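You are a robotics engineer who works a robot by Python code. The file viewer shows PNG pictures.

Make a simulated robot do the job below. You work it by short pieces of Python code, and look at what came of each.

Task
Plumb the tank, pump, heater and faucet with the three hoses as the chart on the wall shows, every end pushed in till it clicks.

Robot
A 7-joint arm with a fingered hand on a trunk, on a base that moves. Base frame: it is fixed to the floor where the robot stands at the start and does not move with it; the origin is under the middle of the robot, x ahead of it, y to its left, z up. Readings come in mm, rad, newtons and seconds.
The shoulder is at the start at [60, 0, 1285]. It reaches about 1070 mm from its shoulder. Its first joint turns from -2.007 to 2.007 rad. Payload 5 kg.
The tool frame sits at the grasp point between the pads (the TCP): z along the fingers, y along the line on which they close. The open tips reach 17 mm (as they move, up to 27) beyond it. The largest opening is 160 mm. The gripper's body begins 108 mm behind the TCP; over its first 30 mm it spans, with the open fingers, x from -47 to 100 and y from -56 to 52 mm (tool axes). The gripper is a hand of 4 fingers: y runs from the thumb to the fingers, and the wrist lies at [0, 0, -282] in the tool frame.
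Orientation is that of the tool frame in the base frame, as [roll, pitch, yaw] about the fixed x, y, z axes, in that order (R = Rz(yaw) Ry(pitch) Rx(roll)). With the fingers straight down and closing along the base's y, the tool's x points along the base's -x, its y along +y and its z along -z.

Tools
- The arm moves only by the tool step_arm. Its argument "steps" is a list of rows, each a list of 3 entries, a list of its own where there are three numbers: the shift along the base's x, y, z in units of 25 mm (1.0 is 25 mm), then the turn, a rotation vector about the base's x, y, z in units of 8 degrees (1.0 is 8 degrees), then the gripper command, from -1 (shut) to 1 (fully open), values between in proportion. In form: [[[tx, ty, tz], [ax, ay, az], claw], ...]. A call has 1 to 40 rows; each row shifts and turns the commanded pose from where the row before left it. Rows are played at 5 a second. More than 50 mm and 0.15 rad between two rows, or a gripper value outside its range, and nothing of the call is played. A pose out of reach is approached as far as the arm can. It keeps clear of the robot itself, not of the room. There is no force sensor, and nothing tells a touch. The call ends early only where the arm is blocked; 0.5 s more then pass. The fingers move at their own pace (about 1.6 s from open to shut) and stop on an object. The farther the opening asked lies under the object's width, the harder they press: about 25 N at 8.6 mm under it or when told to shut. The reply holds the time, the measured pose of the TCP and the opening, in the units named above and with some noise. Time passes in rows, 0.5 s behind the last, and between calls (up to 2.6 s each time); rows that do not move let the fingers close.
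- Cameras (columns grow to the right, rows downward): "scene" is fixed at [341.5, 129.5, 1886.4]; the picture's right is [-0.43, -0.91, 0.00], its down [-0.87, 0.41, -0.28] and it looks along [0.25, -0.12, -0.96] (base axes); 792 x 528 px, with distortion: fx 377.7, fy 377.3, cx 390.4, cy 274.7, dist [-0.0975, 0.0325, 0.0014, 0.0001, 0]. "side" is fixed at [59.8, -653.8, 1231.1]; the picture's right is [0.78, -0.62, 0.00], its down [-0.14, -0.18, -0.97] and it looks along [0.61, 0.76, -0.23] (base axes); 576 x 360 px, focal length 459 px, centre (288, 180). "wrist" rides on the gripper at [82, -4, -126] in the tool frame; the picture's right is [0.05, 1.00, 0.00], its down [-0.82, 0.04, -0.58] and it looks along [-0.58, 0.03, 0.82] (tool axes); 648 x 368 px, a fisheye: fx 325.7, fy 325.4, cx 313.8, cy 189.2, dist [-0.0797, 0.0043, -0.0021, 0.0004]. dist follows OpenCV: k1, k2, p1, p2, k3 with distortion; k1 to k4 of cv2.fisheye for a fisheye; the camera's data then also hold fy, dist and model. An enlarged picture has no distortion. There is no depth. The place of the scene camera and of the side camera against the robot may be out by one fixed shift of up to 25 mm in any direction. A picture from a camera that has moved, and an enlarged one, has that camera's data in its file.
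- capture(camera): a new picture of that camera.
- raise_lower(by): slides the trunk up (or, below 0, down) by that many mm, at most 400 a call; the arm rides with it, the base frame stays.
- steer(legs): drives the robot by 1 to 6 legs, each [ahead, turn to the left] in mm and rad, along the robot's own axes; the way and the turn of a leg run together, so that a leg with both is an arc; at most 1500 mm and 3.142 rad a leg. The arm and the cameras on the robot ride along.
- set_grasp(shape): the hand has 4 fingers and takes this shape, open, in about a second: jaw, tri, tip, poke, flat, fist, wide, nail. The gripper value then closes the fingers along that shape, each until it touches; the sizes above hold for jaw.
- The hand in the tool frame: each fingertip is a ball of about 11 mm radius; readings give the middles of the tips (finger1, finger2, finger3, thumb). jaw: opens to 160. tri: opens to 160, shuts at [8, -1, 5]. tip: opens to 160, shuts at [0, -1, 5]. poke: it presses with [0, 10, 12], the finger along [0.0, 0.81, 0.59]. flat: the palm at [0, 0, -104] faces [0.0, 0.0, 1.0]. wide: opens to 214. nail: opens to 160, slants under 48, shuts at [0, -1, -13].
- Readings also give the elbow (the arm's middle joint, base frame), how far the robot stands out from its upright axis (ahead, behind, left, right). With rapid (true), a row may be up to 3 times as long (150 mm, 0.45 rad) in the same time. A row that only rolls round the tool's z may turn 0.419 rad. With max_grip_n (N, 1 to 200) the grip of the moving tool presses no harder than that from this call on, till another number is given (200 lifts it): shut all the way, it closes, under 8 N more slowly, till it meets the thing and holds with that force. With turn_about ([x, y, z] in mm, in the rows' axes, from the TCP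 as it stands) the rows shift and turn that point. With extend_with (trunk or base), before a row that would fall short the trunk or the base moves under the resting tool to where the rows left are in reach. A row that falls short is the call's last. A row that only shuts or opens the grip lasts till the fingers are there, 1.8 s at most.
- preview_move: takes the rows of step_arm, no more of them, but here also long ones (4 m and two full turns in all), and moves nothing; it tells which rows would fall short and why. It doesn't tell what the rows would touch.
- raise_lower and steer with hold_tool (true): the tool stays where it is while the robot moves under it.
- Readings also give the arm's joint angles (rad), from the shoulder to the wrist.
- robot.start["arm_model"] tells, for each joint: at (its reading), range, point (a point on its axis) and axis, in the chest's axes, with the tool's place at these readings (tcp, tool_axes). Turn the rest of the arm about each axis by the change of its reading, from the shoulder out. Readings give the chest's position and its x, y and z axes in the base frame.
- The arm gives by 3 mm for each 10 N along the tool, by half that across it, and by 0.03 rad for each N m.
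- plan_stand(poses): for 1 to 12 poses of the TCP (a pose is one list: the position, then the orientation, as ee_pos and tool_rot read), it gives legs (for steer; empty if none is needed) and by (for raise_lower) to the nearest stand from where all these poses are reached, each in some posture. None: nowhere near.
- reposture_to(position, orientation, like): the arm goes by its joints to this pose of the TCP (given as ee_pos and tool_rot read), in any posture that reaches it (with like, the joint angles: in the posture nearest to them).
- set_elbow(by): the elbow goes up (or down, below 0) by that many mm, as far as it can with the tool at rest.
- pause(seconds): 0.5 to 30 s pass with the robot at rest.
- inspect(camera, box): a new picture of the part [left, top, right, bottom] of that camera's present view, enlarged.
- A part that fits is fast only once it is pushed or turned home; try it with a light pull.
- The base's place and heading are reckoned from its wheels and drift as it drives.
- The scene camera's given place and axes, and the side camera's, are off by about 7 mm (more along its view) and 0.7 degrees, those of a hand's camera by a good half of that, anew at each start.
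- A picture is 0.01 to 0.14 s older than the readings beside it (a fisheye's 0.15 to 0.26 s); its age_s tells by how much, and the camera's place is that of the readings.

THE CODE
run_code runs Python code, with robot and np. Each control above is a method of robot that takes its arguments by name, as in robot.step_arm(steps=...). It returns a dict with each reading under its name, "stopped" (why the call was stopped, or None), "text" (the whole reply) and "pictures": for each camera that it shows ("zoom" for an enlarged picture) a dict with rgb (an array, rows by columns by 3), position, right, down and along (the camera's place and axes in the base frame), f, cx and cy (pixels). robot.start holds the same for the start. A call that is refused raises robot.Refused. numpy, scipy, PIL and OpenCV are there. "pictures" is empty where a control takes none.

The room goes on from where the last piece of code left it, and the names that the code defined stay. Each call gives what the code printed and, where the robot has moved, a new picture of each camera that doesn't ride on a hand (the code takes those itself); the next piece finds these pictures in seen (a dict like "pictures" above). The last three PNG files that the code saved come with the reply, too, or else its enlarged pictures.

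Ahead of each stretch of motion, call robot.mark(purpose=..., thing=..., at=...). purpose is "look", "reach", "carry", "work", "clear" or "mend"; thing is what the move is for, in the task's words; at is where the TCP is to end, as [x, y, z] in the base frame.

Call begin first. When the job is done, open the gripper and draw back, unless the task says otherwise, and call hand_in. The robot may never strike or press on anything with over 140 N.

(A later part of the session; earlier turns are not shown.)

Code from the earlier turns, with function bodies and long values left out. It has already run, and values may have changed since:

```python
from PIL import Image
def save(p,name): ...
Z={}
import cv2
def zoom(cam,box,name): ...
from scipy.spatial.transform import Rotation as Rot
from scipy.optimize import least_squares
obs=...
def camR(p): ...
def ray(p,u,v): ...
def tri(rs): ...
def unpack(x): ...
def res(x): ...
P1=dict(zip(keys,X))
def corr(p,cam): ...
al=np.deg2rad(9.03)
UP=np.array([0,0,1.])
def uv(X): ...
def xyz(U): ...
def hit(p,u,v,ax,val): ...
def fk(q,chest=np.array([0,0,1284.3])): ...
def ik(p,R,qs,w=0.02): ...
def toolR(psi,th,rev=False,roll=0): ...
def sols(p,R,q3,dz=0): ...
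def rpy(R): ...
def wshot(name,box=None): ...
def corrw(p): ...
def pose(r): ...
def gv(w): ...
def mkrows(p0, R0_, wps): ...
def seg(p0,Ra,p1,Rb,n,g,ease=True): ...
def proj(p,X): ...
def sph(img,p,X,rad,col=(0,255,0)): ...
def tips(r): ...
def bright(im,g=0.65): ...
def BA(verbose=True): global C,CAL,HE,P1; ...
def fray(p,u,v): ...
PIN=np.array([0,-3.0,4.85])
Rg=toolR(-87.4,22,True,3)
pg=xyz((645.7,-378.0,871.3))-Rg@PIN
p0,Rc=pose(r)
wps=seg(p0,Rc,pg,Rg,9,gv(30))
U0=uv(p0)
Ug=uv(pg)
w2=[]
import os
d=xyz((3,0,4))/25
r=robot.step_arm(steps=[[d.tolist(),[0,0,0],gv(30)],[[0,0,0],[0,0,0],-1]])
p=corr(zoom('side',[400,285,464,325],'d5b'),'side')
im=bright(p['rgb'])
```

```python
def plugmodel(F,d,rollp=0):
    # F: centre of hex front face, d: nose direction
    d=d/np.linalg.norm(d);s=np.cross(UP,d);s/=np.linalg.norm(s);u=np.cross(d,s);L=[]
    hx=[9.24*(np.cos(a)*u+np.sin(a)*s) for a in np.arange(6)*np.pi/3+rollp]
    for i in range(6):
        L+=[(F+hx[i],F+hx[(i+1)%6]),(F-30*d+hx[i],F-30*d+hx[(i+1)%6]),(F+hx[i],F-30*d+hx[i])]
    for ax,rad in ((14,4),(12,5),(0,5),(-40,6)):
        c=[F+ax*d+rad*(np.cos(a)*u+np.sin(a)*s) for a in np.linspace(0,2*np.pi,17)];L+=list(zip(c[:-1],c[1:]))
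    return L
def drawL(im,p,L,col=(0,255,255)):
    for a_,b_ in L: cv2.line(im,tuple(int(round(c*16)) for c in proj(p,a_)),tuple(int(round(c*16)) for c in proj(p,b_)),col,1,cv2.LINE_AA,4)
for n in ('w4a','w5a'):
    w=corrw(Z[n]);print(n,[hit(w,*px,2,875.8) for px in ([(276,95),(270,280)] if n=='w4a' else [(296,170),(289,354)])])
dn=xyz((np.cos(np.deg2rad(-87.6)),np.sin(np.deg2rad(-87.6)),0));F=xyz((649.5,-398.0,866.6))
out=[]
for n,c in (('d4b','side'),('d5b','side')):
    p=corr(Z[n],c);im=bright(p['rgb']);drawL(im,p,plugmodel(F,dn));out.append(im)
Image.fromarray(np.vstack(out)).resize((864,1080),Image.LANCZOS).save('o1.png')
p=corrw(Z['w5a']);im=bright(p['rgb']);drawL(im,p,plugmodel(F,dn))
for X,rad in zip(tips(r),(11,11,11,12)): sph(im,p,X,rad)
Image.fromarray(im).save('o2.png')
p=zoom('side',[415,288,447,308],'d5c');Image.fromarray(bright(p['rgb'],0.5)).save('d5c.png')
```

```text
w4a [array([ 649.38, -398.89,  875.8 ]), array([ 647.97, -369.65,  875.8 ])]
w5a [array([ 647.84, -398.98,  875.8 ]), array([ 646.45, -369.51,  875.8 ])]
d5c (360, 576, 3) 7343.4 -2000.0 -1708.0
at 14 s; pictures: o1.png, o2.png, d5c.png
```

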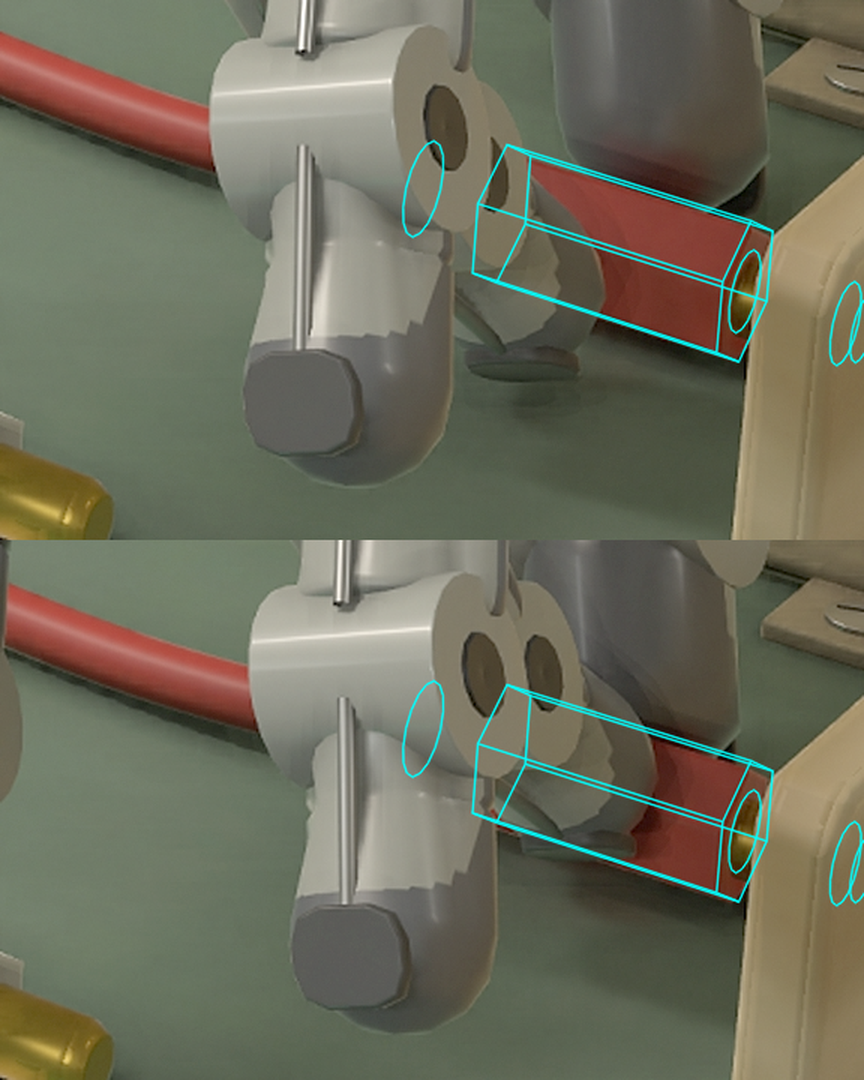

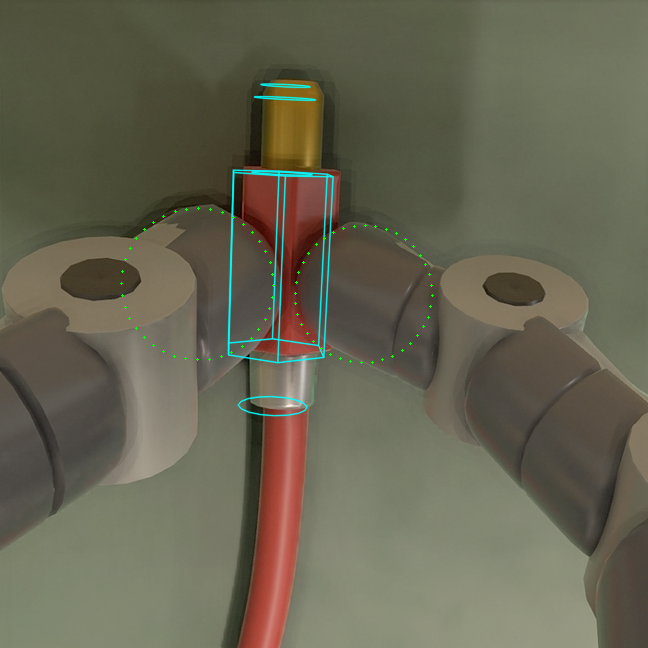

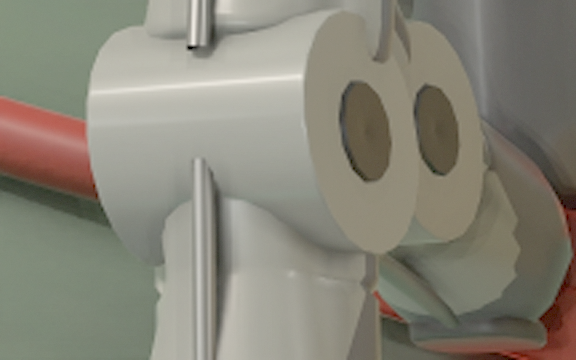

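```python
robot.mark(purpose='carry',thing='red hose, right end',at=xyz((646,-376,892)).round().tolist())
r=robot.step_arm(steps=[[[0,0,4/25],[0,0,0],-1]]*3);print(r['text']);print(uv(r['ee_pos']),Rot.from_matrix(pose(r)[1]@Rg.T).as_rotvec()*1000);print([uv(t) for t in tips(r)])
wshot('w6a',[220,80,420,280])
p=corr(zoom('side',[400,278,464,318],'d6b'),'side');im=bright(p['rgb'])
Image.fromarray(im).save('d6b.png');Image.fromarray(bright(Z['w6a']['rgb'])).save('w6a.png')
```

```text
time_s: 14.7
ee_pos: [697.9, -272.0, 891.9]
tool_rot: [3.087, -0.385, -1.351]
gripper_width: 0.6
shape: tip
fingertips: [[30.4, 103.2, -0.4], [-0.2, 10.1, 6.2], [-29.4, 104.3, -0.3], [0.0, -11.2, 3.3]]
joint angles: [0.497, 1.148, 0.389, 1.318, 2.353, -0.983, 0.482]
elbow: [388.2, -163.9, 1407.4]
joints allow a turn about the tool's z of: [2.793, -3.665]
trunk travel left (down, up): [-894.0, 96.0]
robot x, y, heading: [2.1, 0.7, -0.002]
stands out: [769.0, 302.0, 345.0, 345.0]
chest position: [0.1, -0.4, 1285.6]
chest axes: [[1.0, 0.0, -0.0002], [0.0, 1.0, 0.0], [0.0002, 0.0, 1.0]]
[ 646.56 -378.17  891.9 ] [-1.16 -2.04 -3.63]
[array([ 545.34, -410.43,  908.91]), array([ 636.28, -380.74,  886.6 ]), array([ 540.8 , -355.2 ,  886.41]), array([ 657.63, -378.95,  888.28])]
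w6a [ 716.7 -297.3 1037.6] 961.8 301.9 356.3
d6b (360, 576, 3) 4130.6 -1008.0 -882.0
at 15 s; pictures: scene, side, d6b.png, w6a.png
```

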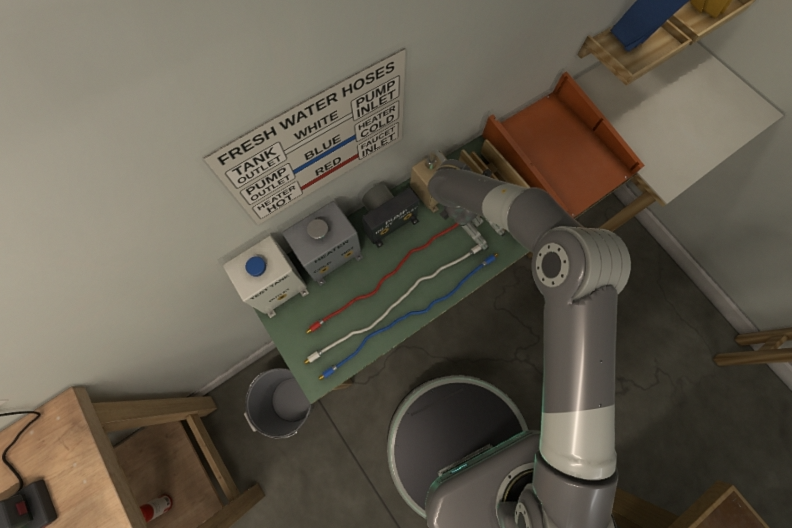

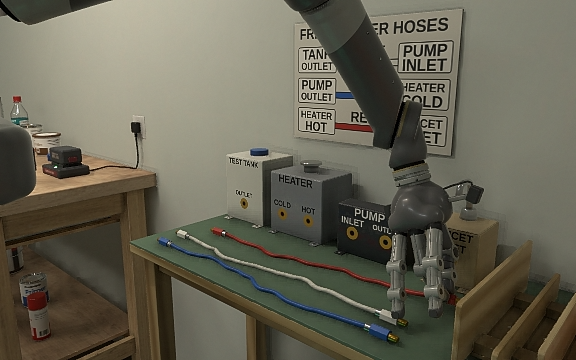

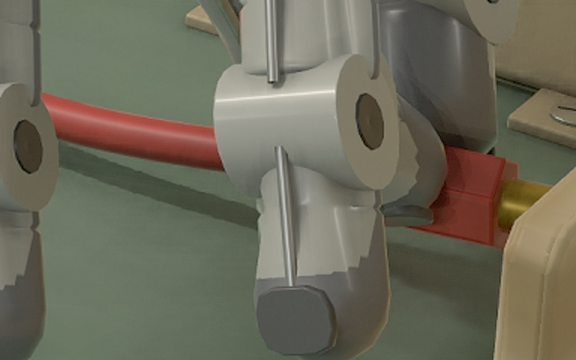

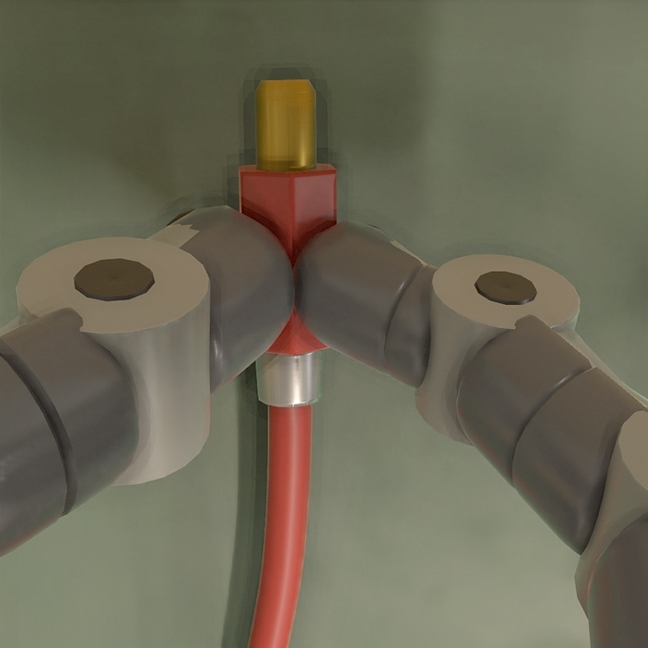

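```python
r=robot.pause(seconds=0.5);print(r['text'])
p=corr(zoom('side',[415,280,455,305],'d6c'),'side');im=bright(p['rgb'],0.55);im2=im.copy()
for X,rad in list(zip(tips(r),(11,11,11,12)))[1::2]: sph(im2,p,X,rad)
drawL(im2,p,plugmodel(xyz((647.5,-398.5,877.5)),dn))
Image.fromarray(np.vstack([im,im2])).save('d6c.png')
p=zoom('side',[350,280,470,355],'d6d');Image.fromarray(np.vstack([bright(p['rgb']),bright(Z['dR']['rgb'])])).save('d6d.png')
p=wshot('w6b',[270,130,350,210]);Image.fromarray(bright(p['rgb'],0.5)).save('w6b.png')
```

```text
time_s: 15.2
ee_pos: [698.2, -271.7, 892.7]
tool_rot: [3.082, -0.386, -1.351]
gripper_width: 0.1
shape: tip
fingertips: [[30.6, 97.6, 4.4], [-0.2, 10.1, 6.2], [-30.2, 97.7, 2.7], [0.1, -11.4, 3.1]]
joint angles: [0.497, 1.148, 0.391, 1.314, 2.358, -0.99, 0.478]
elbow: [393.6, -159.4, 1409.7]
trunk travel left (down, up): [-894.0, 96.0]
robot x, y, heading: [2.1, 0.7, -0.002]
stands out: [769.0, 302.0, 345.0, 345.0]
chest position: [-0.1, -0.4, 1285.6]
chest axes: [[1.0, 0.0, 0.0], [0.0, 1.0, 0.0], [0.0, 0.0, 1.0]]
d6c (360, 576, 3) 6609.0 -1828.8 -1440.0
d6d (360, 576, 3) 2203.0 -297.6 -480.0
w6b [ 717.5 -297.  1038. ] 2417.3 353.0 470.7
at 15 s; pictures: scene, side, d6c.png, d6d.png, w6b.png
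```

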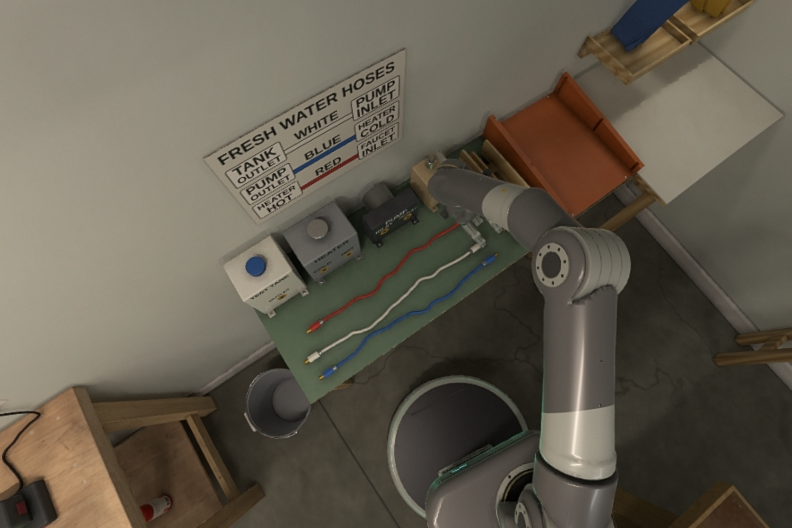

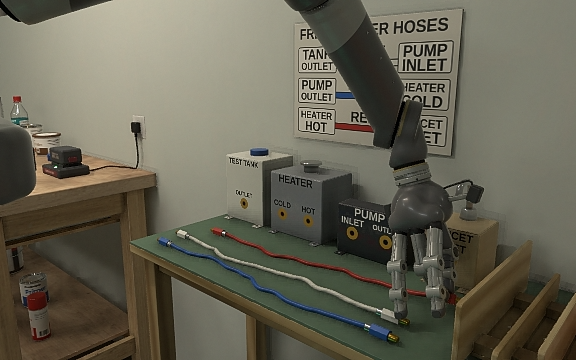

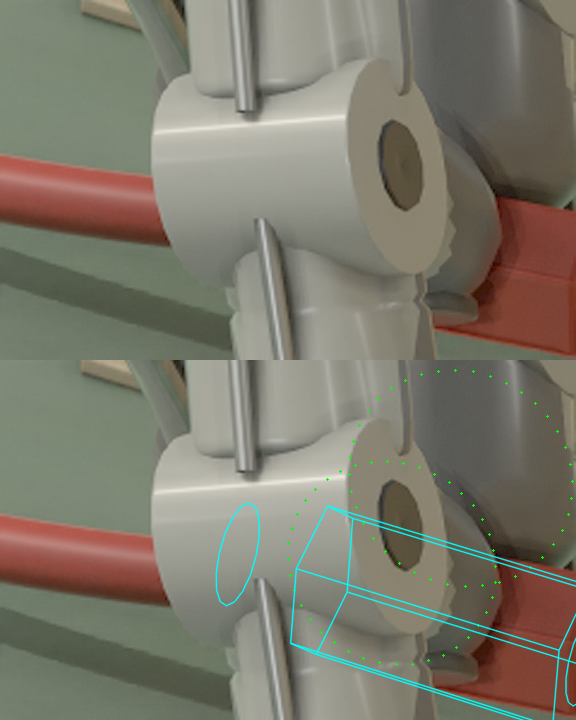

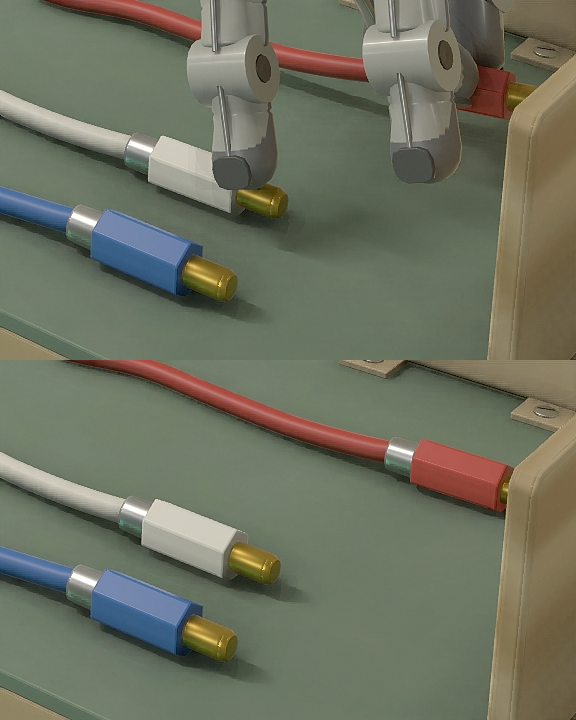

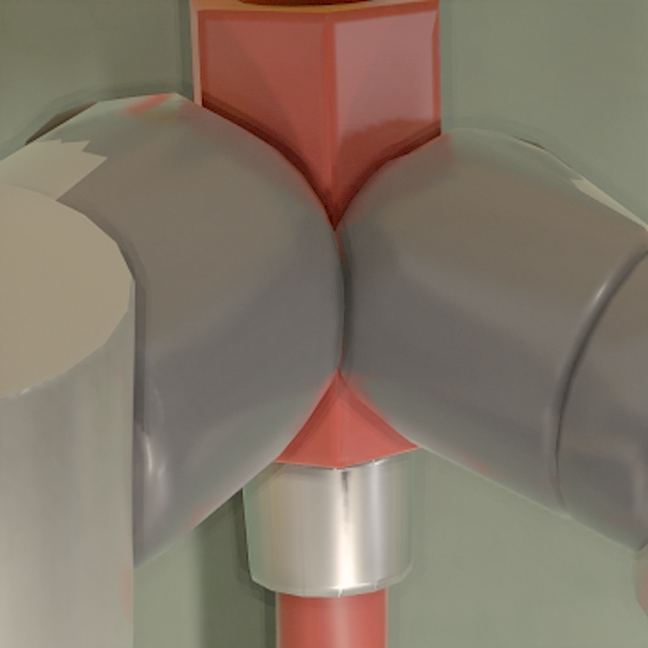

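```python
r=robot.pause(seconds=2);print(r['text'])
p=zoom('side',[350,265,470,340],'d7');Image.fromarray(bright(p['rgb'])).save('d7.png')
wshot('w7a',[220,80,420,280]);Image.fromarray(bright(Z['w7a']['rgb'])).save('w7a.png')
```

```text
time_s: 17.2
ee_pos: [697.8, -270.0, 891.7]
tool_rot: [3.076, -0.381, -1.349]
gripper_width: 0.0
shape: tip
fingertips: [[29.7, 94.8, 4.6], [-0.2, 10.1, 6.2], [-30.6, 96.9, 3.3], [-0.1, -10.5, 3.4]]
joint angles: [0.497, 1.154, 0.393, 1.309, 2.365, -0.998, 0.475]
elbow: [391.3, -163.3, 1408.5]
trunk travel left (down, up): [-894.0, 96.0]
robot x, y, heading: [2.1, 0.7, -0.002]
stands out: [768.0, 302.0, 345.0, 345.0]
chest position: [-0.1, -0.4, 1285.6]
chest axes: [[1.0, 0.0, 0.0], [0.0, 1.0, 0.0], [0.0, 0.0, 1.0]]
d7 (360, 576, 3) 2203.0 -297.6 -408.0
w7a [ 717.  -297.1 1035.7] 961.8 301.9 356.3
at 17 s; pictures: scene, side, d7.png, w7a.png
```

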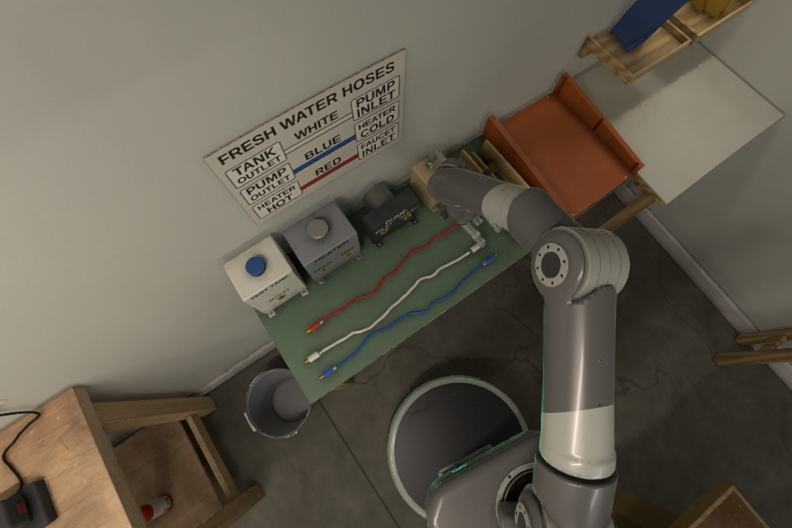

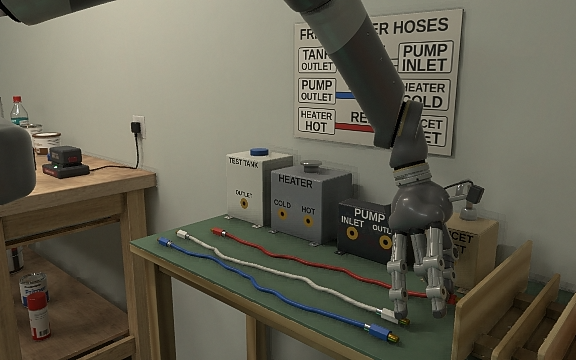

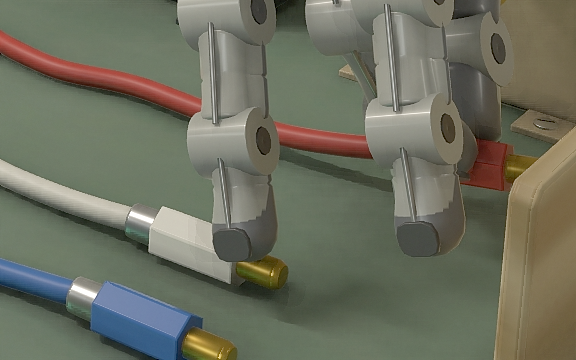

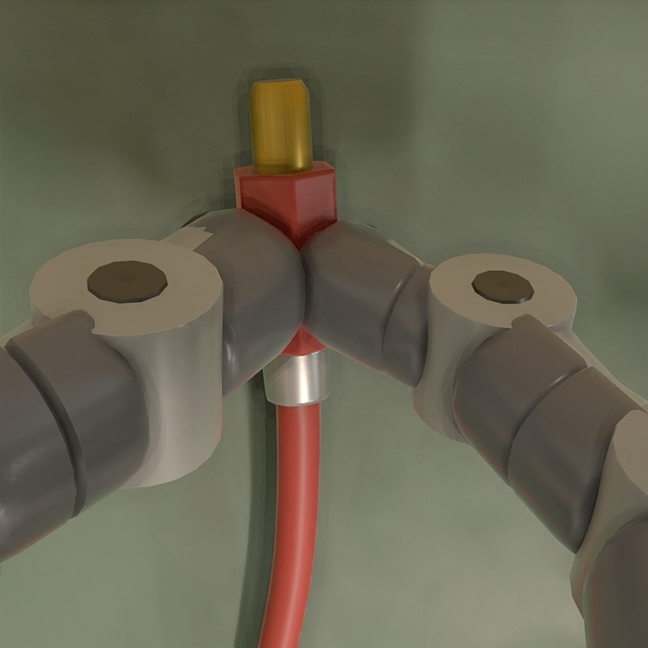

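```python
robot.mark(purpose='carry',thing='red hose, right end',at=r['ee_pos'])
r=robot.step_arm(steps=[[[0,0,0],[0,0,0],-1]]*4,max_grip_n=8);print(r['text'])
p=zoom('side',[400,275,472,320],'d8');Image.fromarray(bright(p['rgb'])).save('d8.png')
wshot('w8a',[220,80,420,280]);Image.fromarray(bright(Z['w8a']['rgb'])).save('w8a.png')
```

```text
time_s: 18.3
ee_pos: [697.7, -270.0, 891.7]
tool_rot: [3.078, -0.381, -1.349]
gripper_width: 0.0
shape: tip
fingertips: [[30.3, 93.9, 4.3], [-0.2, 10.1, 6.2], [-30.6, 96.9, 3.3], [0.0, -10.9, 3.8]]
joint angles: [0.497, 1.154, 0.393, 1.309, 2.365, -0.998, 0.473]
elbow: [391.3, -163.3, 1408.5]
joints allow a turn about the tool's z of: [2.793, -3.665]
trunk travel left (down, up): [-894.0, 96.0]
robot x, y, heading: [2.1, 0.7, -0.002]
stands out: [768.0, 302.0, 345.0, 345.0]
chest position: [-0.1, -0.4, 1285.6]
chest axes: [[1.0, 0.0, 0.0], [0.0, 1.0, 0.0], [0.0, 0.0, 1.0]]
d8 (360, 576, 3) 3671.7 -896.0 -760.0
w8a [ 717.  -297.1 1035.8] 961.8 301.9 356.3
at 18 s; pictures: scene, side, d8.png, w8a.png
```

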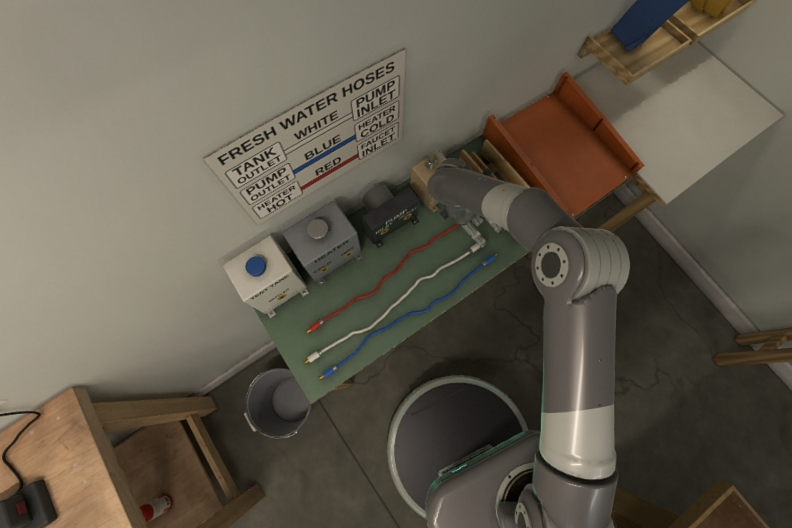

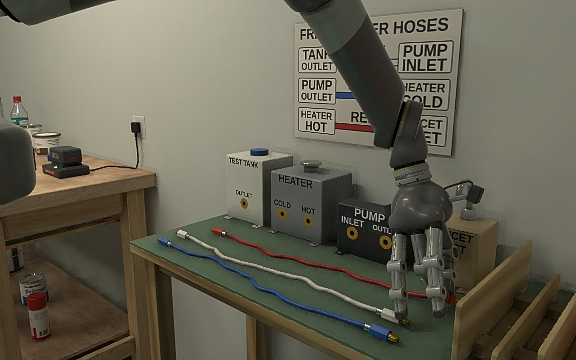

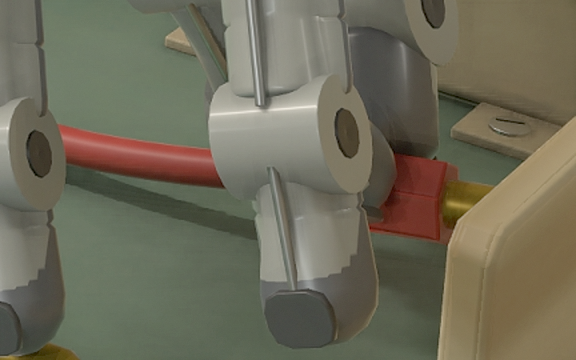

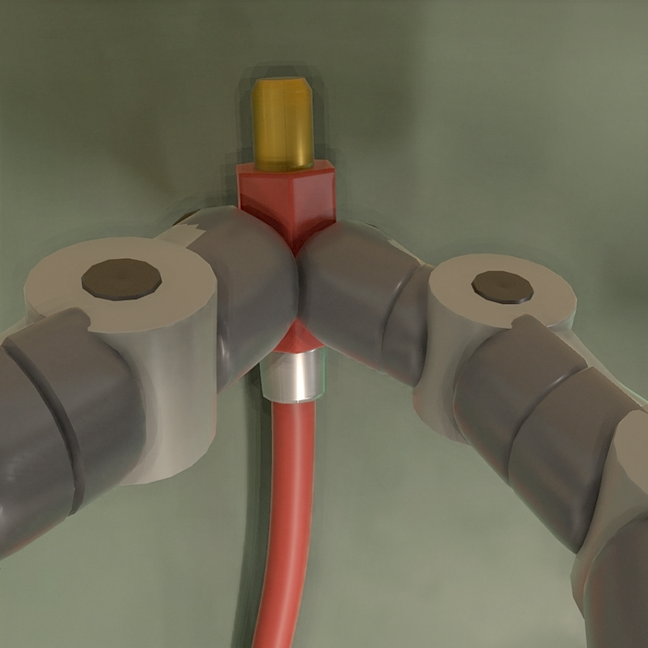

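```python
def fitplug(views,F0,d0,verbose=True):
    # views: list of (pic, [(local xyz (axial, left, up), (u,v))...])
    def frame(x):
        d=d0/np.linalg.norm(d0);s=np.cross(UP,d);s/=np.linalg.norm(s);u=np.cross(d,s)
        return x[:3],Rot.from_rotvec(x[3:6]).as_matrix()@np.stack([d,s,u],1)
    def res(x):
        F,M=frame(x);o=[]
        for p,L in views:
            for loc,px in L:
                X=F+M@np.array(loc,float);o+=list((proj(p,X)-px)*np.linalg.norm(X-p['position'])/p['f']/0.25)
        return np.r_[o,x[3:6]/0.3,(x[:3]-F0)/20]
    s=least_squares(res,np.r_[F0,0,0,0]);F,M=frame(s.x);dd=uv(M[:,0])
    if verbose: print('F',uv(F),'tip',uv(F+14*M[:,0]),'psi %.1f pitch %.1f roll %.1f'%(np.degrees(np.arctan2(dd[1],dd[0])),np.degrees(np.arcsin(dd[2])),np.degrees(np.arcsin(M[2,1]))),'res',np.round(s.fun[:-6]*0.25,2))
    return F,M
w=corrw(Z['w8a']);d=corr(Z['d8'],'side')
F,M=fitplug([(w,[((14,0,0),(281,78)),((0,0,9.24),(291,171)),((0,8,4.62),(238,172)),((0,-8,4.62),(335,167)),((-30,0,9.24),(297,353)),((-40,0,0),(294,398))]),
 (d,[((0,0,9.24),(445,163)),((0,-8,4.62),(440,194)),((0,-8,-4.62),(440,239))])],xyz((647,-398,878)),dn)
pc,Rc=pose(r);print('in tool',Rc.T@(F-pc),Rc.T@M[:,0])
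im=bright(d['rgb']);drawL(im,d,plugmodel(F,M[:,0],np.arcsin(-M[2,1])));Image.fromarray(im).save('o1.png')
wshot('w8');zoom('side',[350,190,510,330],'d8w')
```

```text
F [ 647.66 -399.31  878.86] tip [ 649.54 -413.14  880.03] psi -82.3 pitch 4.8 roll 0.6 res [-0.14 -0.53 -0.26  0.15 -0.32 -0.18  0.32 -0.25  0.08  0.74  0.13 -0.5   0.64 -0.85 -0.66  0.63 -0.56  0.24]
in tool [16.73 -0.8  20.53] [ 0.95 -0.09  0.29]
w8 [ 717.  -297.1 1035.8] 325.7 313.8 189.2
d8w (360, 576, 3) 1180.2 -77.1 -25.7
at 18 s; pictures: o1.png, w8.png, d8w.png
```

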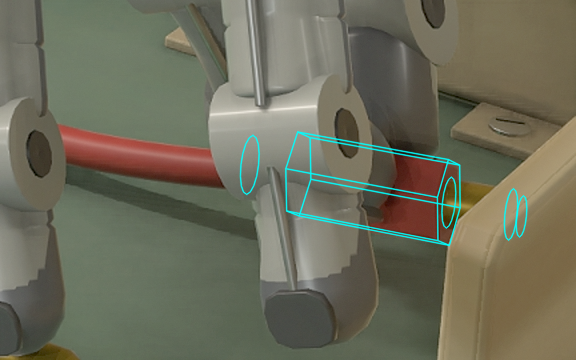

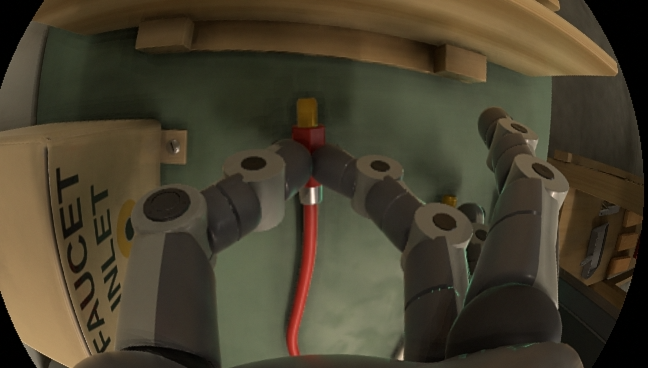

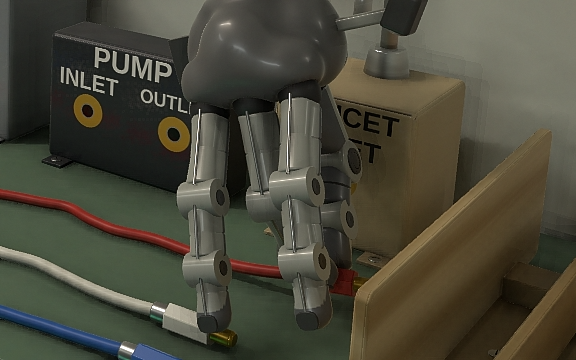

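```python
w8=corrw(Z['w8']);dw=corr(Z['d8w'],'side')
for nm,a_,b_ in [('thumb mid',(166,205),(354,162)),('thumb distal',(254,162),(349,219)),('f1 mid',(543,170),(316,186)),('f1 distal',(520,128),(322,261))]:
    X,e=tri([fray(w8,*a_),ray(dw,*b_)]);print(nm,Rc.T@(X-pc),np.array(e))
p=wshot('w8b',[100,120,200,270]);Image.fromarray(bright(p['rgb'])).save('w8b.png')
for px in [(360,285),(550,128),(353,359)]: print('board',hit(dw,*px,1,-462))
w2=corrw(Z['w2']);wr=corrw(Z['wrack'])
for a_,b_ in [((331,66),(332,166)),((66,75),(443,577))]:
    X,e=tri([fray(w2,*a_),ray(wr,*b_)]);print('board corner',uv(X),np.array(e))
```

```text
thumb mid [ 16.52 -48.59 -45.47] [0.17 0.17]
thumb distal [ 15.2  -21.87 -14.65] [0.41 0.41]
f1 mid [ 44.16  71.94 -57.25] [0.08 0.08]
f1 distal [ 43.02  88.1  -19.19] [0.23 0.23]
w8b [ 717.  -297.1 1035.8] 1102.1 990.3 297.2
board [ 489.34 -462.    962.2 ]
board [ 798.11 -462.    955.16]
board [ 488.65 -462.    923.37]
board corner [ 493.26 -454.21  959.29] [2.83 2.83]
board corner [ 768.16 -445.18  981.94] [0.91 0.91]
at 18 s; pictures: w8b.png
```

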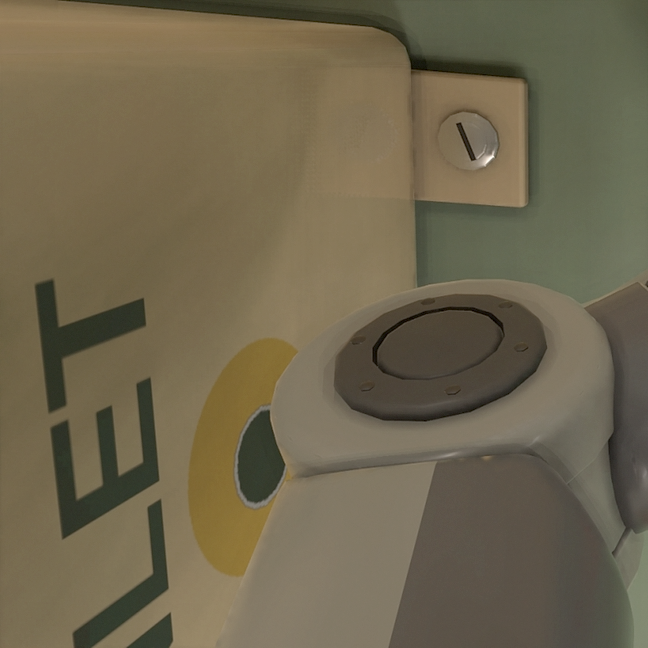

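```python
obs['fau'].append(('w8b',262,457));obs['s8'].append(('w8b',465,141))
BA()
BOX={'tank':((732,850),(127,263),(857,1028)),'heater':((732,850),(-55,99),(857,1008)),'pump':((732,790),(-256,-101),(857,968)),'faucet':((732,830),(-397,-299),(857,968)),
'spout':((742,800),(-356,-340),(1012,1048)),'spoutpost':((768,804),(-366,-330),(968,1030)),'board':((488,800),(-470,-453),(857,962)),'rackbase':((540,770),(-470,-438),(857,877)),
'table':((446,850),(-900,286),(830,857.3)),'wall':((845,900),(-2000,2000),(0,2000)),'caps':((770,830),(0,225),(857,1045))}
def handcaps(spare='out',w=12):
    t=np.clip(w/43,0,1.3);L=[]
    sp=[(38,-108),(79,-64),(106,-33.5),(124,-14)] if spare=='out' else [(38,-108),(72,-57),(88,-19),(95,4)]
    for x in (30,-30):
        for a_,b_ in zip(sp[:-1],sp[1:]): L.append(('spare%+d'%x,(x,)+a_,(x,)+b_,12 if b_!=sp[-1] else 11))
    f2=[(38,-108),(54+12*t,-48-2*t),(32+17*t,-9-2*t),(11+w/2,6)]
    for a_,b_ in zip(f2[:-1],f2[1:]): L.append(('f2',(0,)+a_,(0,)+b_,12 if b_!=f2[-1] else 11))
    th=[(-30,-108),(-49-20*t,-45.5-6*t),(-22-25*t,-15),(-12-w/2,4)]
    for a_,b_ in zip(th[:-1],th[1:]): L.append(('thumb',(0,)+a_,(0,)+b_,14 if b_!=th[-1] else 12))
    for x in (-22,22):
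        for y in (-28,26): L.append(('palm',(x,y,-130),(x,y,-160),28))
    L+=[('cam',(88,-14,-134),(88,6,-134),20),('strut',(45,-4,-140),(85,-4,-134),10),('back',(-45,0,-150),(-65,0,-160),22),('wrist',(0,0,-170),(0,0,-282),48)]
    return L
def clear(p,R,caps,skip=()):
    out={}
    for nm,a_,b_,rad in caps:
        X=np.array([uv(p+R@(np.array(a_)+(np.array(b_)-np.array(a_))*s)) for s in np.linspace(0,1,7)])
        for bn,bx in BOX.items():
            if (nm,bn) in skip: continue
            bx=np.array(bx,float);dd=np.linalg.norm(np.maximum(0,np.maximum(bx[:,0]-X,X-bx[:,1])),axis=1).min()-rad
            out[(nm,bn)]=min(out.get((nm,bn),1e9),dd)
    return out
def pathclear(wps,caps,n=6):
    out={}
    for i,(p,R,g) in enumerate(wps):
        for k,v in clear(p,R,caps).items():
            if v<out.get(k,(1e9,))[0]: out[k]=(v,i)
    print([(k,round(v[0],1),v[1]) for k,v in sorted(out.items(),key=lambda kv:kv[1][0])[:n]])
def plugpose(Ft,dt_,Fw,psi,pitch,roll,rev):
    # tool pose that puts the hex front at Fw with given heading; roll lifts the finger side
    a=np.deg2rad(psi)+al;pi_=np.deg2rad(pitch);d=np.array([np.cos(a)*np.cos(pi_),np.sin(a)*np.cos(pi_),np.sin(pi_)])
    yt=np.array([0,1.,0]);yt-=dt_*(yt@dt_);yt/=np.linalg.norm(yt)
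    s=np.cross(UP,d);s/=np.linalg.norm(s);u=np.cross(d,s)
    yw=(-s if rev else s)*np.cos(np.deg2rad(roll))+u*np.sin(np.deg2rad(roll))
    R=np.stack([d,yw,np.cross(d,yw)],1)@np.stack([dt_,yt,np.cross(dt_,yt)],1).T
    return Fw-R@Ft,R
Ft=Rc.T@(F-pc);dt_=Rc.T@M[:,0]
port=uv(P1['fau'])
for ro in (10,20,30,40):
    p1,R1=plugpose(Ft,dt_,xyz(port),0,0,ro,True);print(ro,end=' ');pathclear([(p1,R1,0)],handcaps('in',0))
```

```text
rms 0.46527017180295194 max 2.068351034941088 HE [ 1.65  2.49 -1.74] [2.28 6.93 2.66] sd [0.99 0.79 1.05]
tank [732.38 199.53 907.21] [1.77 2.23 0.77]
cold [732.35  63.46 907.22] [1.47 1.78 0.77]
hot [732.31 -17.03 907.2 ] [1.31 1.54 0.77]
pin [ 732.55 -137.64  907.19] [1.12 1.17 0.76]
pout [ 732.46 -218.09  907.22] [1.04 0.98 0.76]
fau [ 731.8  -348.16  907.21] [1.01 0.79 0.75]
s8 [ 724.46 -382.15  861.03] [0.93 0.67 0.85]
rLt [621.86 197.07 866.63] [2.   2.47 0.82]
wLt [554.44 244.26 866.61] [2.   2.59 0.82]
bLt [496.84 232.65 866.61] [1.93 2.51 0.82]
rRt [ 650.08 -412.2   866.52] [0.87 0.73 0.81]
wRt [ 549.13 -366.2   866.61] [0.81 0.69 0.78]
bRt [ 501.72 -377.4   866.6 ] [0.77 0.68 0.77]
rLf [623.46 149.66 866.61] [1.5  1.99 0.75]
wLf [553.53 196.01 866.6 ] [1.57 2.12 0.74]
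bLf [497.01 184.48 866.76] [1.53 2.06 0.73]
rRf [ 647.83 -362.66  866.31] [0.7  0.54 0.69]
wRf [ 549.53 -316.32  866.71] [0.58 0.52 0.68]
bRf [ 501.47 -327.71  866.92] [0.54 0.51 0.67]
10 [(('spare+30', 'board'), np.float64(2.6), 0), (('spare-30', 'board'), np.float64(4.6), 0), (('thumb', 'faucet'), np.float64(7.9), 0), (('cam', 'spout'), np.float64(9.4), 0), (('f2', 'faucet'), np.float64(10.4), 0), (('spare+30', 'faucet'), np.float64(13.8), 0)]
20 [(('thumb', 'faucet'), np.float64(7.9), 0), (('spare-30', 'board'), np.float64(9.1), 0), (('spare+30', 'faucet'), np.float64(10.1), 0), (('spare+30', 'board'), np.float64(10.2), 0), (('f2', 'faucet'), np.float64(10.4), 0), (('spare+30', 'spout'), np.float64(21.1), 0)]
30 [(('thumb', 'faucet'), np.float64(7.9), 0), (('spare+30', 'faucet'), np.float64(9.0), 0), (('f2', 'faucet'), np.float64(10.4), 0), (('spare-30', 'board'), np.float64(16.2), 0), (('spare+30', 'spout'), np.float64(16.9), 0), (('thumb', 'pump'), np.float64(22.0), 0)]
40 [(('thumb', 'faucet'), np.float64(7.9), 0), (('spare+30', 'faucet'), np.float64(9.2), 0), (('f2', 'faucet'), np.float64(10.4), 0), (('spare+30', 'spout'), np.float64(12.9), 0), (('palm', 'pump'), np.float64(19.6), 0), (('thumb', 'pump'), np.float64(20.5), 0)]
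at 18 s; pictures: none, as the robot has not moved
```

```python
p0,Rc=pose(r)
p1,R1=plugpose(Ft,dt_,xyz(port+[-42,0,0]),0,0,27,True)
wps=seg(p0,Rc,p1,R1,16,-1);n=len(wps)
wps=[(p+xyz((0,22,16))*np.sin(np.pi*((i+1)/n)**0.75),R,g) for i,(p,R,g) in enumerate(wps)]
pathclear(wps,handcaps('in',0))
print([uv(p+R@(Ft+14*dt_)) for p,R,g in wps][::3])
rows=mkrows(p0,Rc,wps);print(max(np.linalg.norm(x[1]) for x in rows)*np.deg2rad(8));pv=robot.preview_move(steps=rows)['text'];print(pv)
assert 'every row is in reach' in pv
robot.mark(purpose='carry',thing='red hose, right end to the faucet inlet',at=p1.round().tolist())
r=robot.step_arm(steps=rows);print(r['text']);print(uv(r['ee_pos'])-uv(p1),Rot.from_matrix(pose(r)[1]@R1.T).as_rotvec()*1000)
wshot('w9');wshot('w9a',[230,40,400,210]);Image.fromarray(bright(Z['w9a']['rgb'])).save('w9a.png')
p=zoom('side',[390,215,510,290],'d9');Image.fromarray(bright(p['rgb'])).save('d9.png')
```

```text
[(('spare-30', 'board'), np.float64(13.8), 15), (('spare+30', 'board'), np.float64(17.8), 15), (('thumb', 'faucet'), np.float64(20.3), 1), (('cam', 'spout'), np.float64(21.1), 6), (('spare-30', 'table'), np.float64(22.3), 0), (('thumb', 'table'), np.float64(25.0), 0)]
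[array([ 652.02, -403.35,  887.48]), array([ 663.07, -384.83,  901.39]), array([ 677.33, -370.07,  909.85]), array([ 690.53, -357.68,  913.08]), array([ 699.43, -349.64,  911.69]), array([ 703.8 , -348.16,  907.21])]
0.11740936438762573
every row is in reach
fingertips at the last pose, as now bent (base frame): [[748.0, -311.0, 968.0], [716.0, -243.0, 920.0], [692.0, -325.0, 952.0], [714.0, -223.0, 912.0]]
time_s: 21.9
ee_pos: [712.2, -232.2, 919.1]
tool_rot: [2.649, -0.296, 0.22]
gripper_width: 0.0
shape: tip
fingertips: [[29.8, 95.2, 3.6], [-0.4, 7.7, 5.0], [-30.5, 94.7, 3.9], [0.4, -9.8, 2.3]]
joint angles: [0.55, 1.012, 0.449, 1.681, 1.618, -0.716, -0.38]
elbow: [365.3, -166.0, 1462.6]
joints allow a turn about the tool's z of: [4.363, -2.618]
trunk travel left (down, up): [-894.0, 96.0]
robot x, y, heading: [2.1, 0.7, -0.002]
stands out: [762.0, 302.0, 345.0, 345.0]
chest position: [0.6, 0.2, 1285.7]
chest axes: [[1.0, 0.0, -0.0001], [0.0, 1.0, 0.0001], [0.0001, -0.0001, 1.0]]
[-0.95 -0.71 -0.81] [-0.43  4.08  5.05]
w9 [ 745.  -160.  1045.6] 325.7 313.8 189.2
w9a [ 745.  -160.  1045.6] 1092.2 319.0 572.4
d9 (360, 576, 3) 2203.0 -489.6 -168.0
at 22 s; pictures: scene, side, w9.png, w9a.png, d9.png
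```

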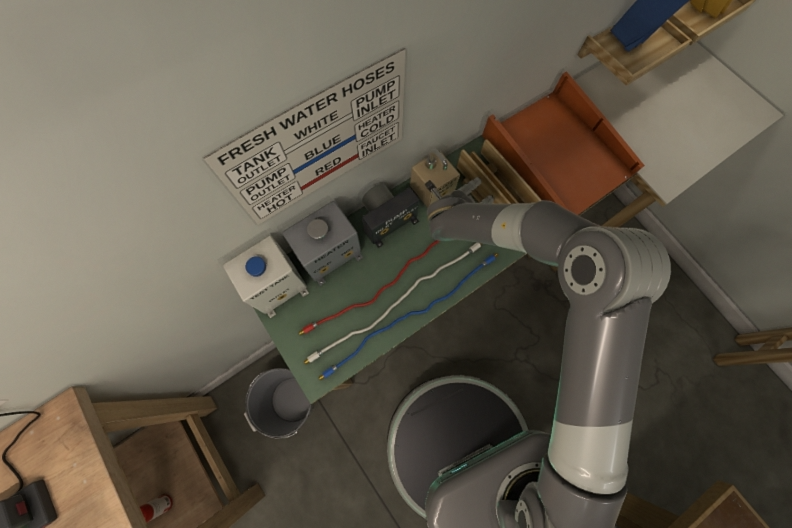

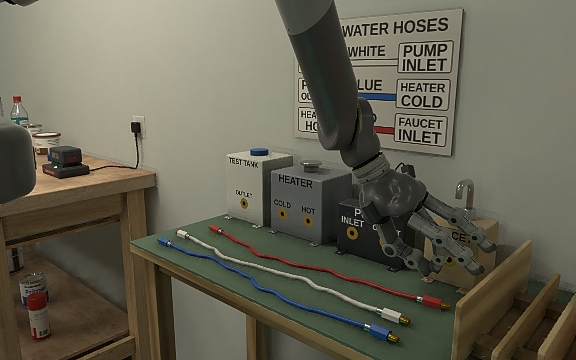

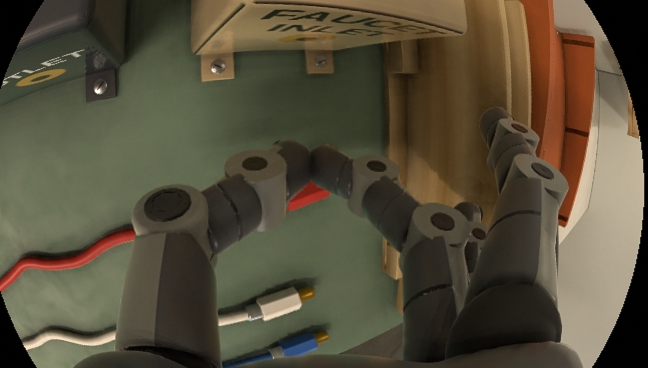

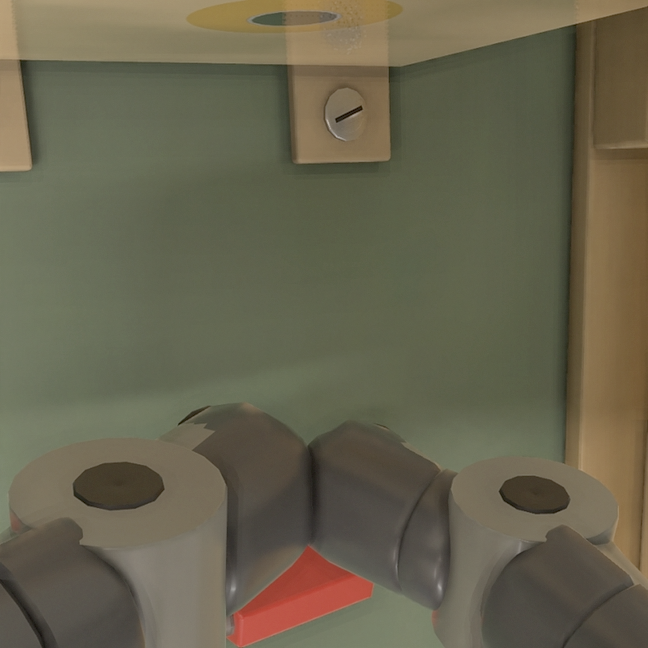

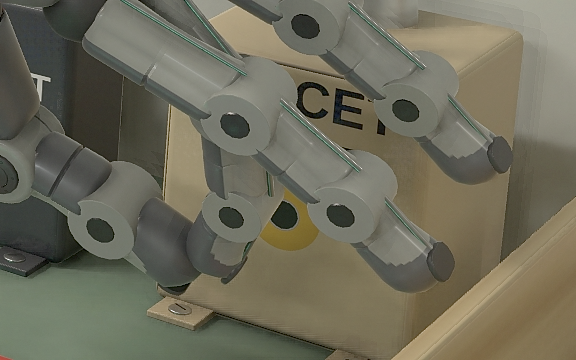

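```python
p=corr(zoom('side',[400,246,448,282],'d9b'),'side');im=bright(p['rgb'],0.5);im2=im.copy()
for X,rad in list(zip(tips(r),(11,11,11,13)))[1::2]: sph(im2,p,X,rad)
pc,Rc=pose(r)
for yy in range(-30,31,10): drawL(im2,p,[(pc+Rc@[0,yy,-10],pc+Rc@[0,yy,30])],(255,255,0))
for zz in range(-10,31,10): drawL(im2,p,[(pc+Rc@[0,-30,zz],pc+Rc@[0,30,zz])],(255,255,0))
Image.fromarray(np.vstack([im,im2])).save('d9b.png')
p=zoom('side',[350,280,470,355],'d9c');Image.fromarray(bright(p['rgb'])).save('d9c.png')
p=zoom('scene',[280,210,520,390],'s9');Image.fromarray(bright(p['rgb'],0.8)).save('s9.png')
```

```text
d9b (360, 576, 3) 4589.6 -1072.0 -660.0
d9c (360, 576, 3) 2203.0 -297.6 -480.0
s9 (524, 792, 3) 1079.3 367.6 187.9
at 22 s; pictures: d9b.png, d9c.png, s9.png
```

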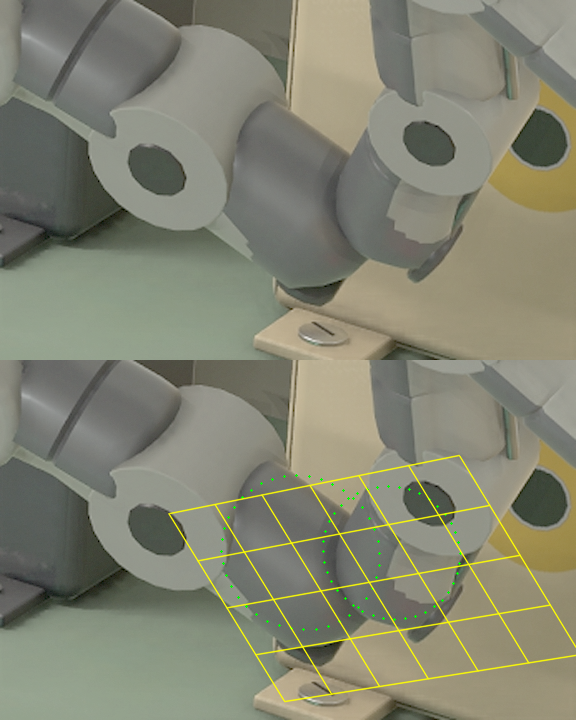

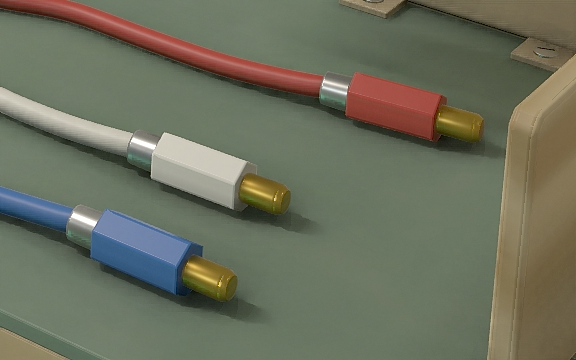

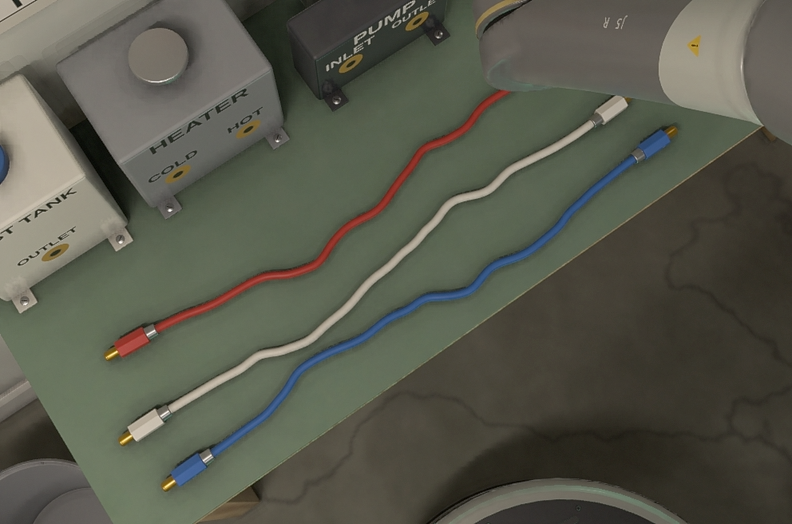

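```python
d=corr(Z['d9c'],'side');s9=corr(Z['s9'],'scene')
print('red R ferrule',hit(d,336,91,2,866.6),'tip',hit(d,478,127,2,866.6))
print('white R ferrule',hit(d,143,150,2,866.6),'tip',hit(d,285,201,2,866.6))
print('blue R ferrule',hit(d,84,226,2,866.6),'tip',hit(d,231,287,2,866.6))
print('red L',hit(s9,151,331,2,866.6),hit(s9,106,356,2,866.6))
p0,Rc=pose(r);p1=p0+xyz((-20,0,65))
robot.mark(purpose='mend',thing='red hose, right end',at=p1.round().tolist())
r=robot.step_arm(steps=mkrows(p0,Rc,seg(p0,Rc,p1,Rc,4,gv(30))),max_grip_n=200)
r=robot.set_grasp(shape='nail');print(r['text'])
p0,Rc=pose(r);p1=p0+xyz((-18,-5,-12))
r=robot.step_arm(steps=mkrows(p0,Rc,seg(p0,Rc,p1,Rc,7,gv(28))));print(r['text'])
def profile(r,name,half=30):
    pc,Rc=pose(r);c=proj(corr(seen['side'],'side'),pc+Rc@[0,0,-12])
    p=corr(zoom('side',[c[0]-half*1.6,c[1]-half,c[0]+half*1.6,c[1]+half],name),'side');im=bright(p['rgb'],0.5);im2=im.copy()
    for X,rad in list(zip(tips(r),(11,11,11,13)))[1::2]: sph(im2,p,X,rad)
    for yy in range(-50,51,10): drawL(im2,p,[(pc+Rc@[0,yy,-30],pc+Rc@[0,yy,20])],(255,255,0) if yy else (255,0,0))
    for zz in range(-30,21,10): drawL(im2,p,[(pc+Rc@[0,-50,zz],pc+Rc@[0,50,zz])],(255,255,0) if zz else (255,0,0))
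    Image.fromarray(np.vstack([im,im2])).resize((864,1080),Image.LANCZOS).save(name+'.png')
profile(r,'d10');wshot('w10')
```

```text
red R ferrule [ 634.65 -344.23  866.6 ] tip [ 643.28 -391.46  866.6 ]
white R ferrule [ 554.59 -316.13  866.6 ] tip [ 557.03 -366.33  866.6 ]
blue R ferrule [ 502.05 -327.38  866.6 ] tip [ 502.79 -377.89  866.6 ]
red L [627.31 167.01 866.6 ] [631.23 214.96 866.6 ]
time_s: 24.1
ee_pos: [693.6, -234.7, 985.5]
tool_rot: [2.65, -0.299, 0.214]
gripper_width: 159.8
shape: nail
fingertips: [[29.3, 123.3, -13.6], [0.6, 89.5, 7.0], [-29.8, 124.0, -14.3], [-0.7, -87.9, 5.7]]
joint angles: [0.609, 0.853, 0.496, 1.789, 1.728, -0.719, -0.471]
elbow: [328.3, -162.3, 1513.2]
trunk travel left (down, up): [-894.0, 96.0]
robot x, y, heading: [2.1, 0.7, -0.002]
stands out: [740.0, 302.0, 345.0, 361.0]
chest position: [-0.1, 0.6, 1284.6]
chest axes: [[1.0, 0.0, -0.0001], [0.0, 1.0, 0.0], [0.0001, 0.0, 1.0]]
time_s: 26.0
ee_pos: [676.9, -240.3, 973.4]
tool_rot: [2.65, -0.299, 0.214]
gripper_width: 50.9
shape: nail
fingertips: [[29.3, 123.3, -13.6], [0.1, 27.4, -9.8], [-29.8, 124.0, -14.3], [0.3, -47.0, 2.5]]
joint angles: [0.618, 0.85, 0.475, 1.836, 1.649, -0.691, -0.407]
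elbow: [326.2, -166.9, 1514.1]
joints allow a turn about the tool's z of: [4.538, -2.618]
trunk travel left (down, up): [-894.0, 96.0]
robot x, y, heading: [2.1, 0.7, -0.002]
stands out: [724.0, 302.0, 345.0, 367.0]
chest position: [-0.1, 0.6, 1284.6]
chest axes: [[1.0, 0.0, -0.0001], [0.0, 1.0, 0.0], [0.0001, 0.0, 1.0]]
d10 (360, 576, 3) 2753.8 -496.2 -137.4
w10 [ 708.2 -170.6 1100.8] 325.7 313.8 189.2
at 27 s; pictures: scene, side, d10.png, w10.png
```

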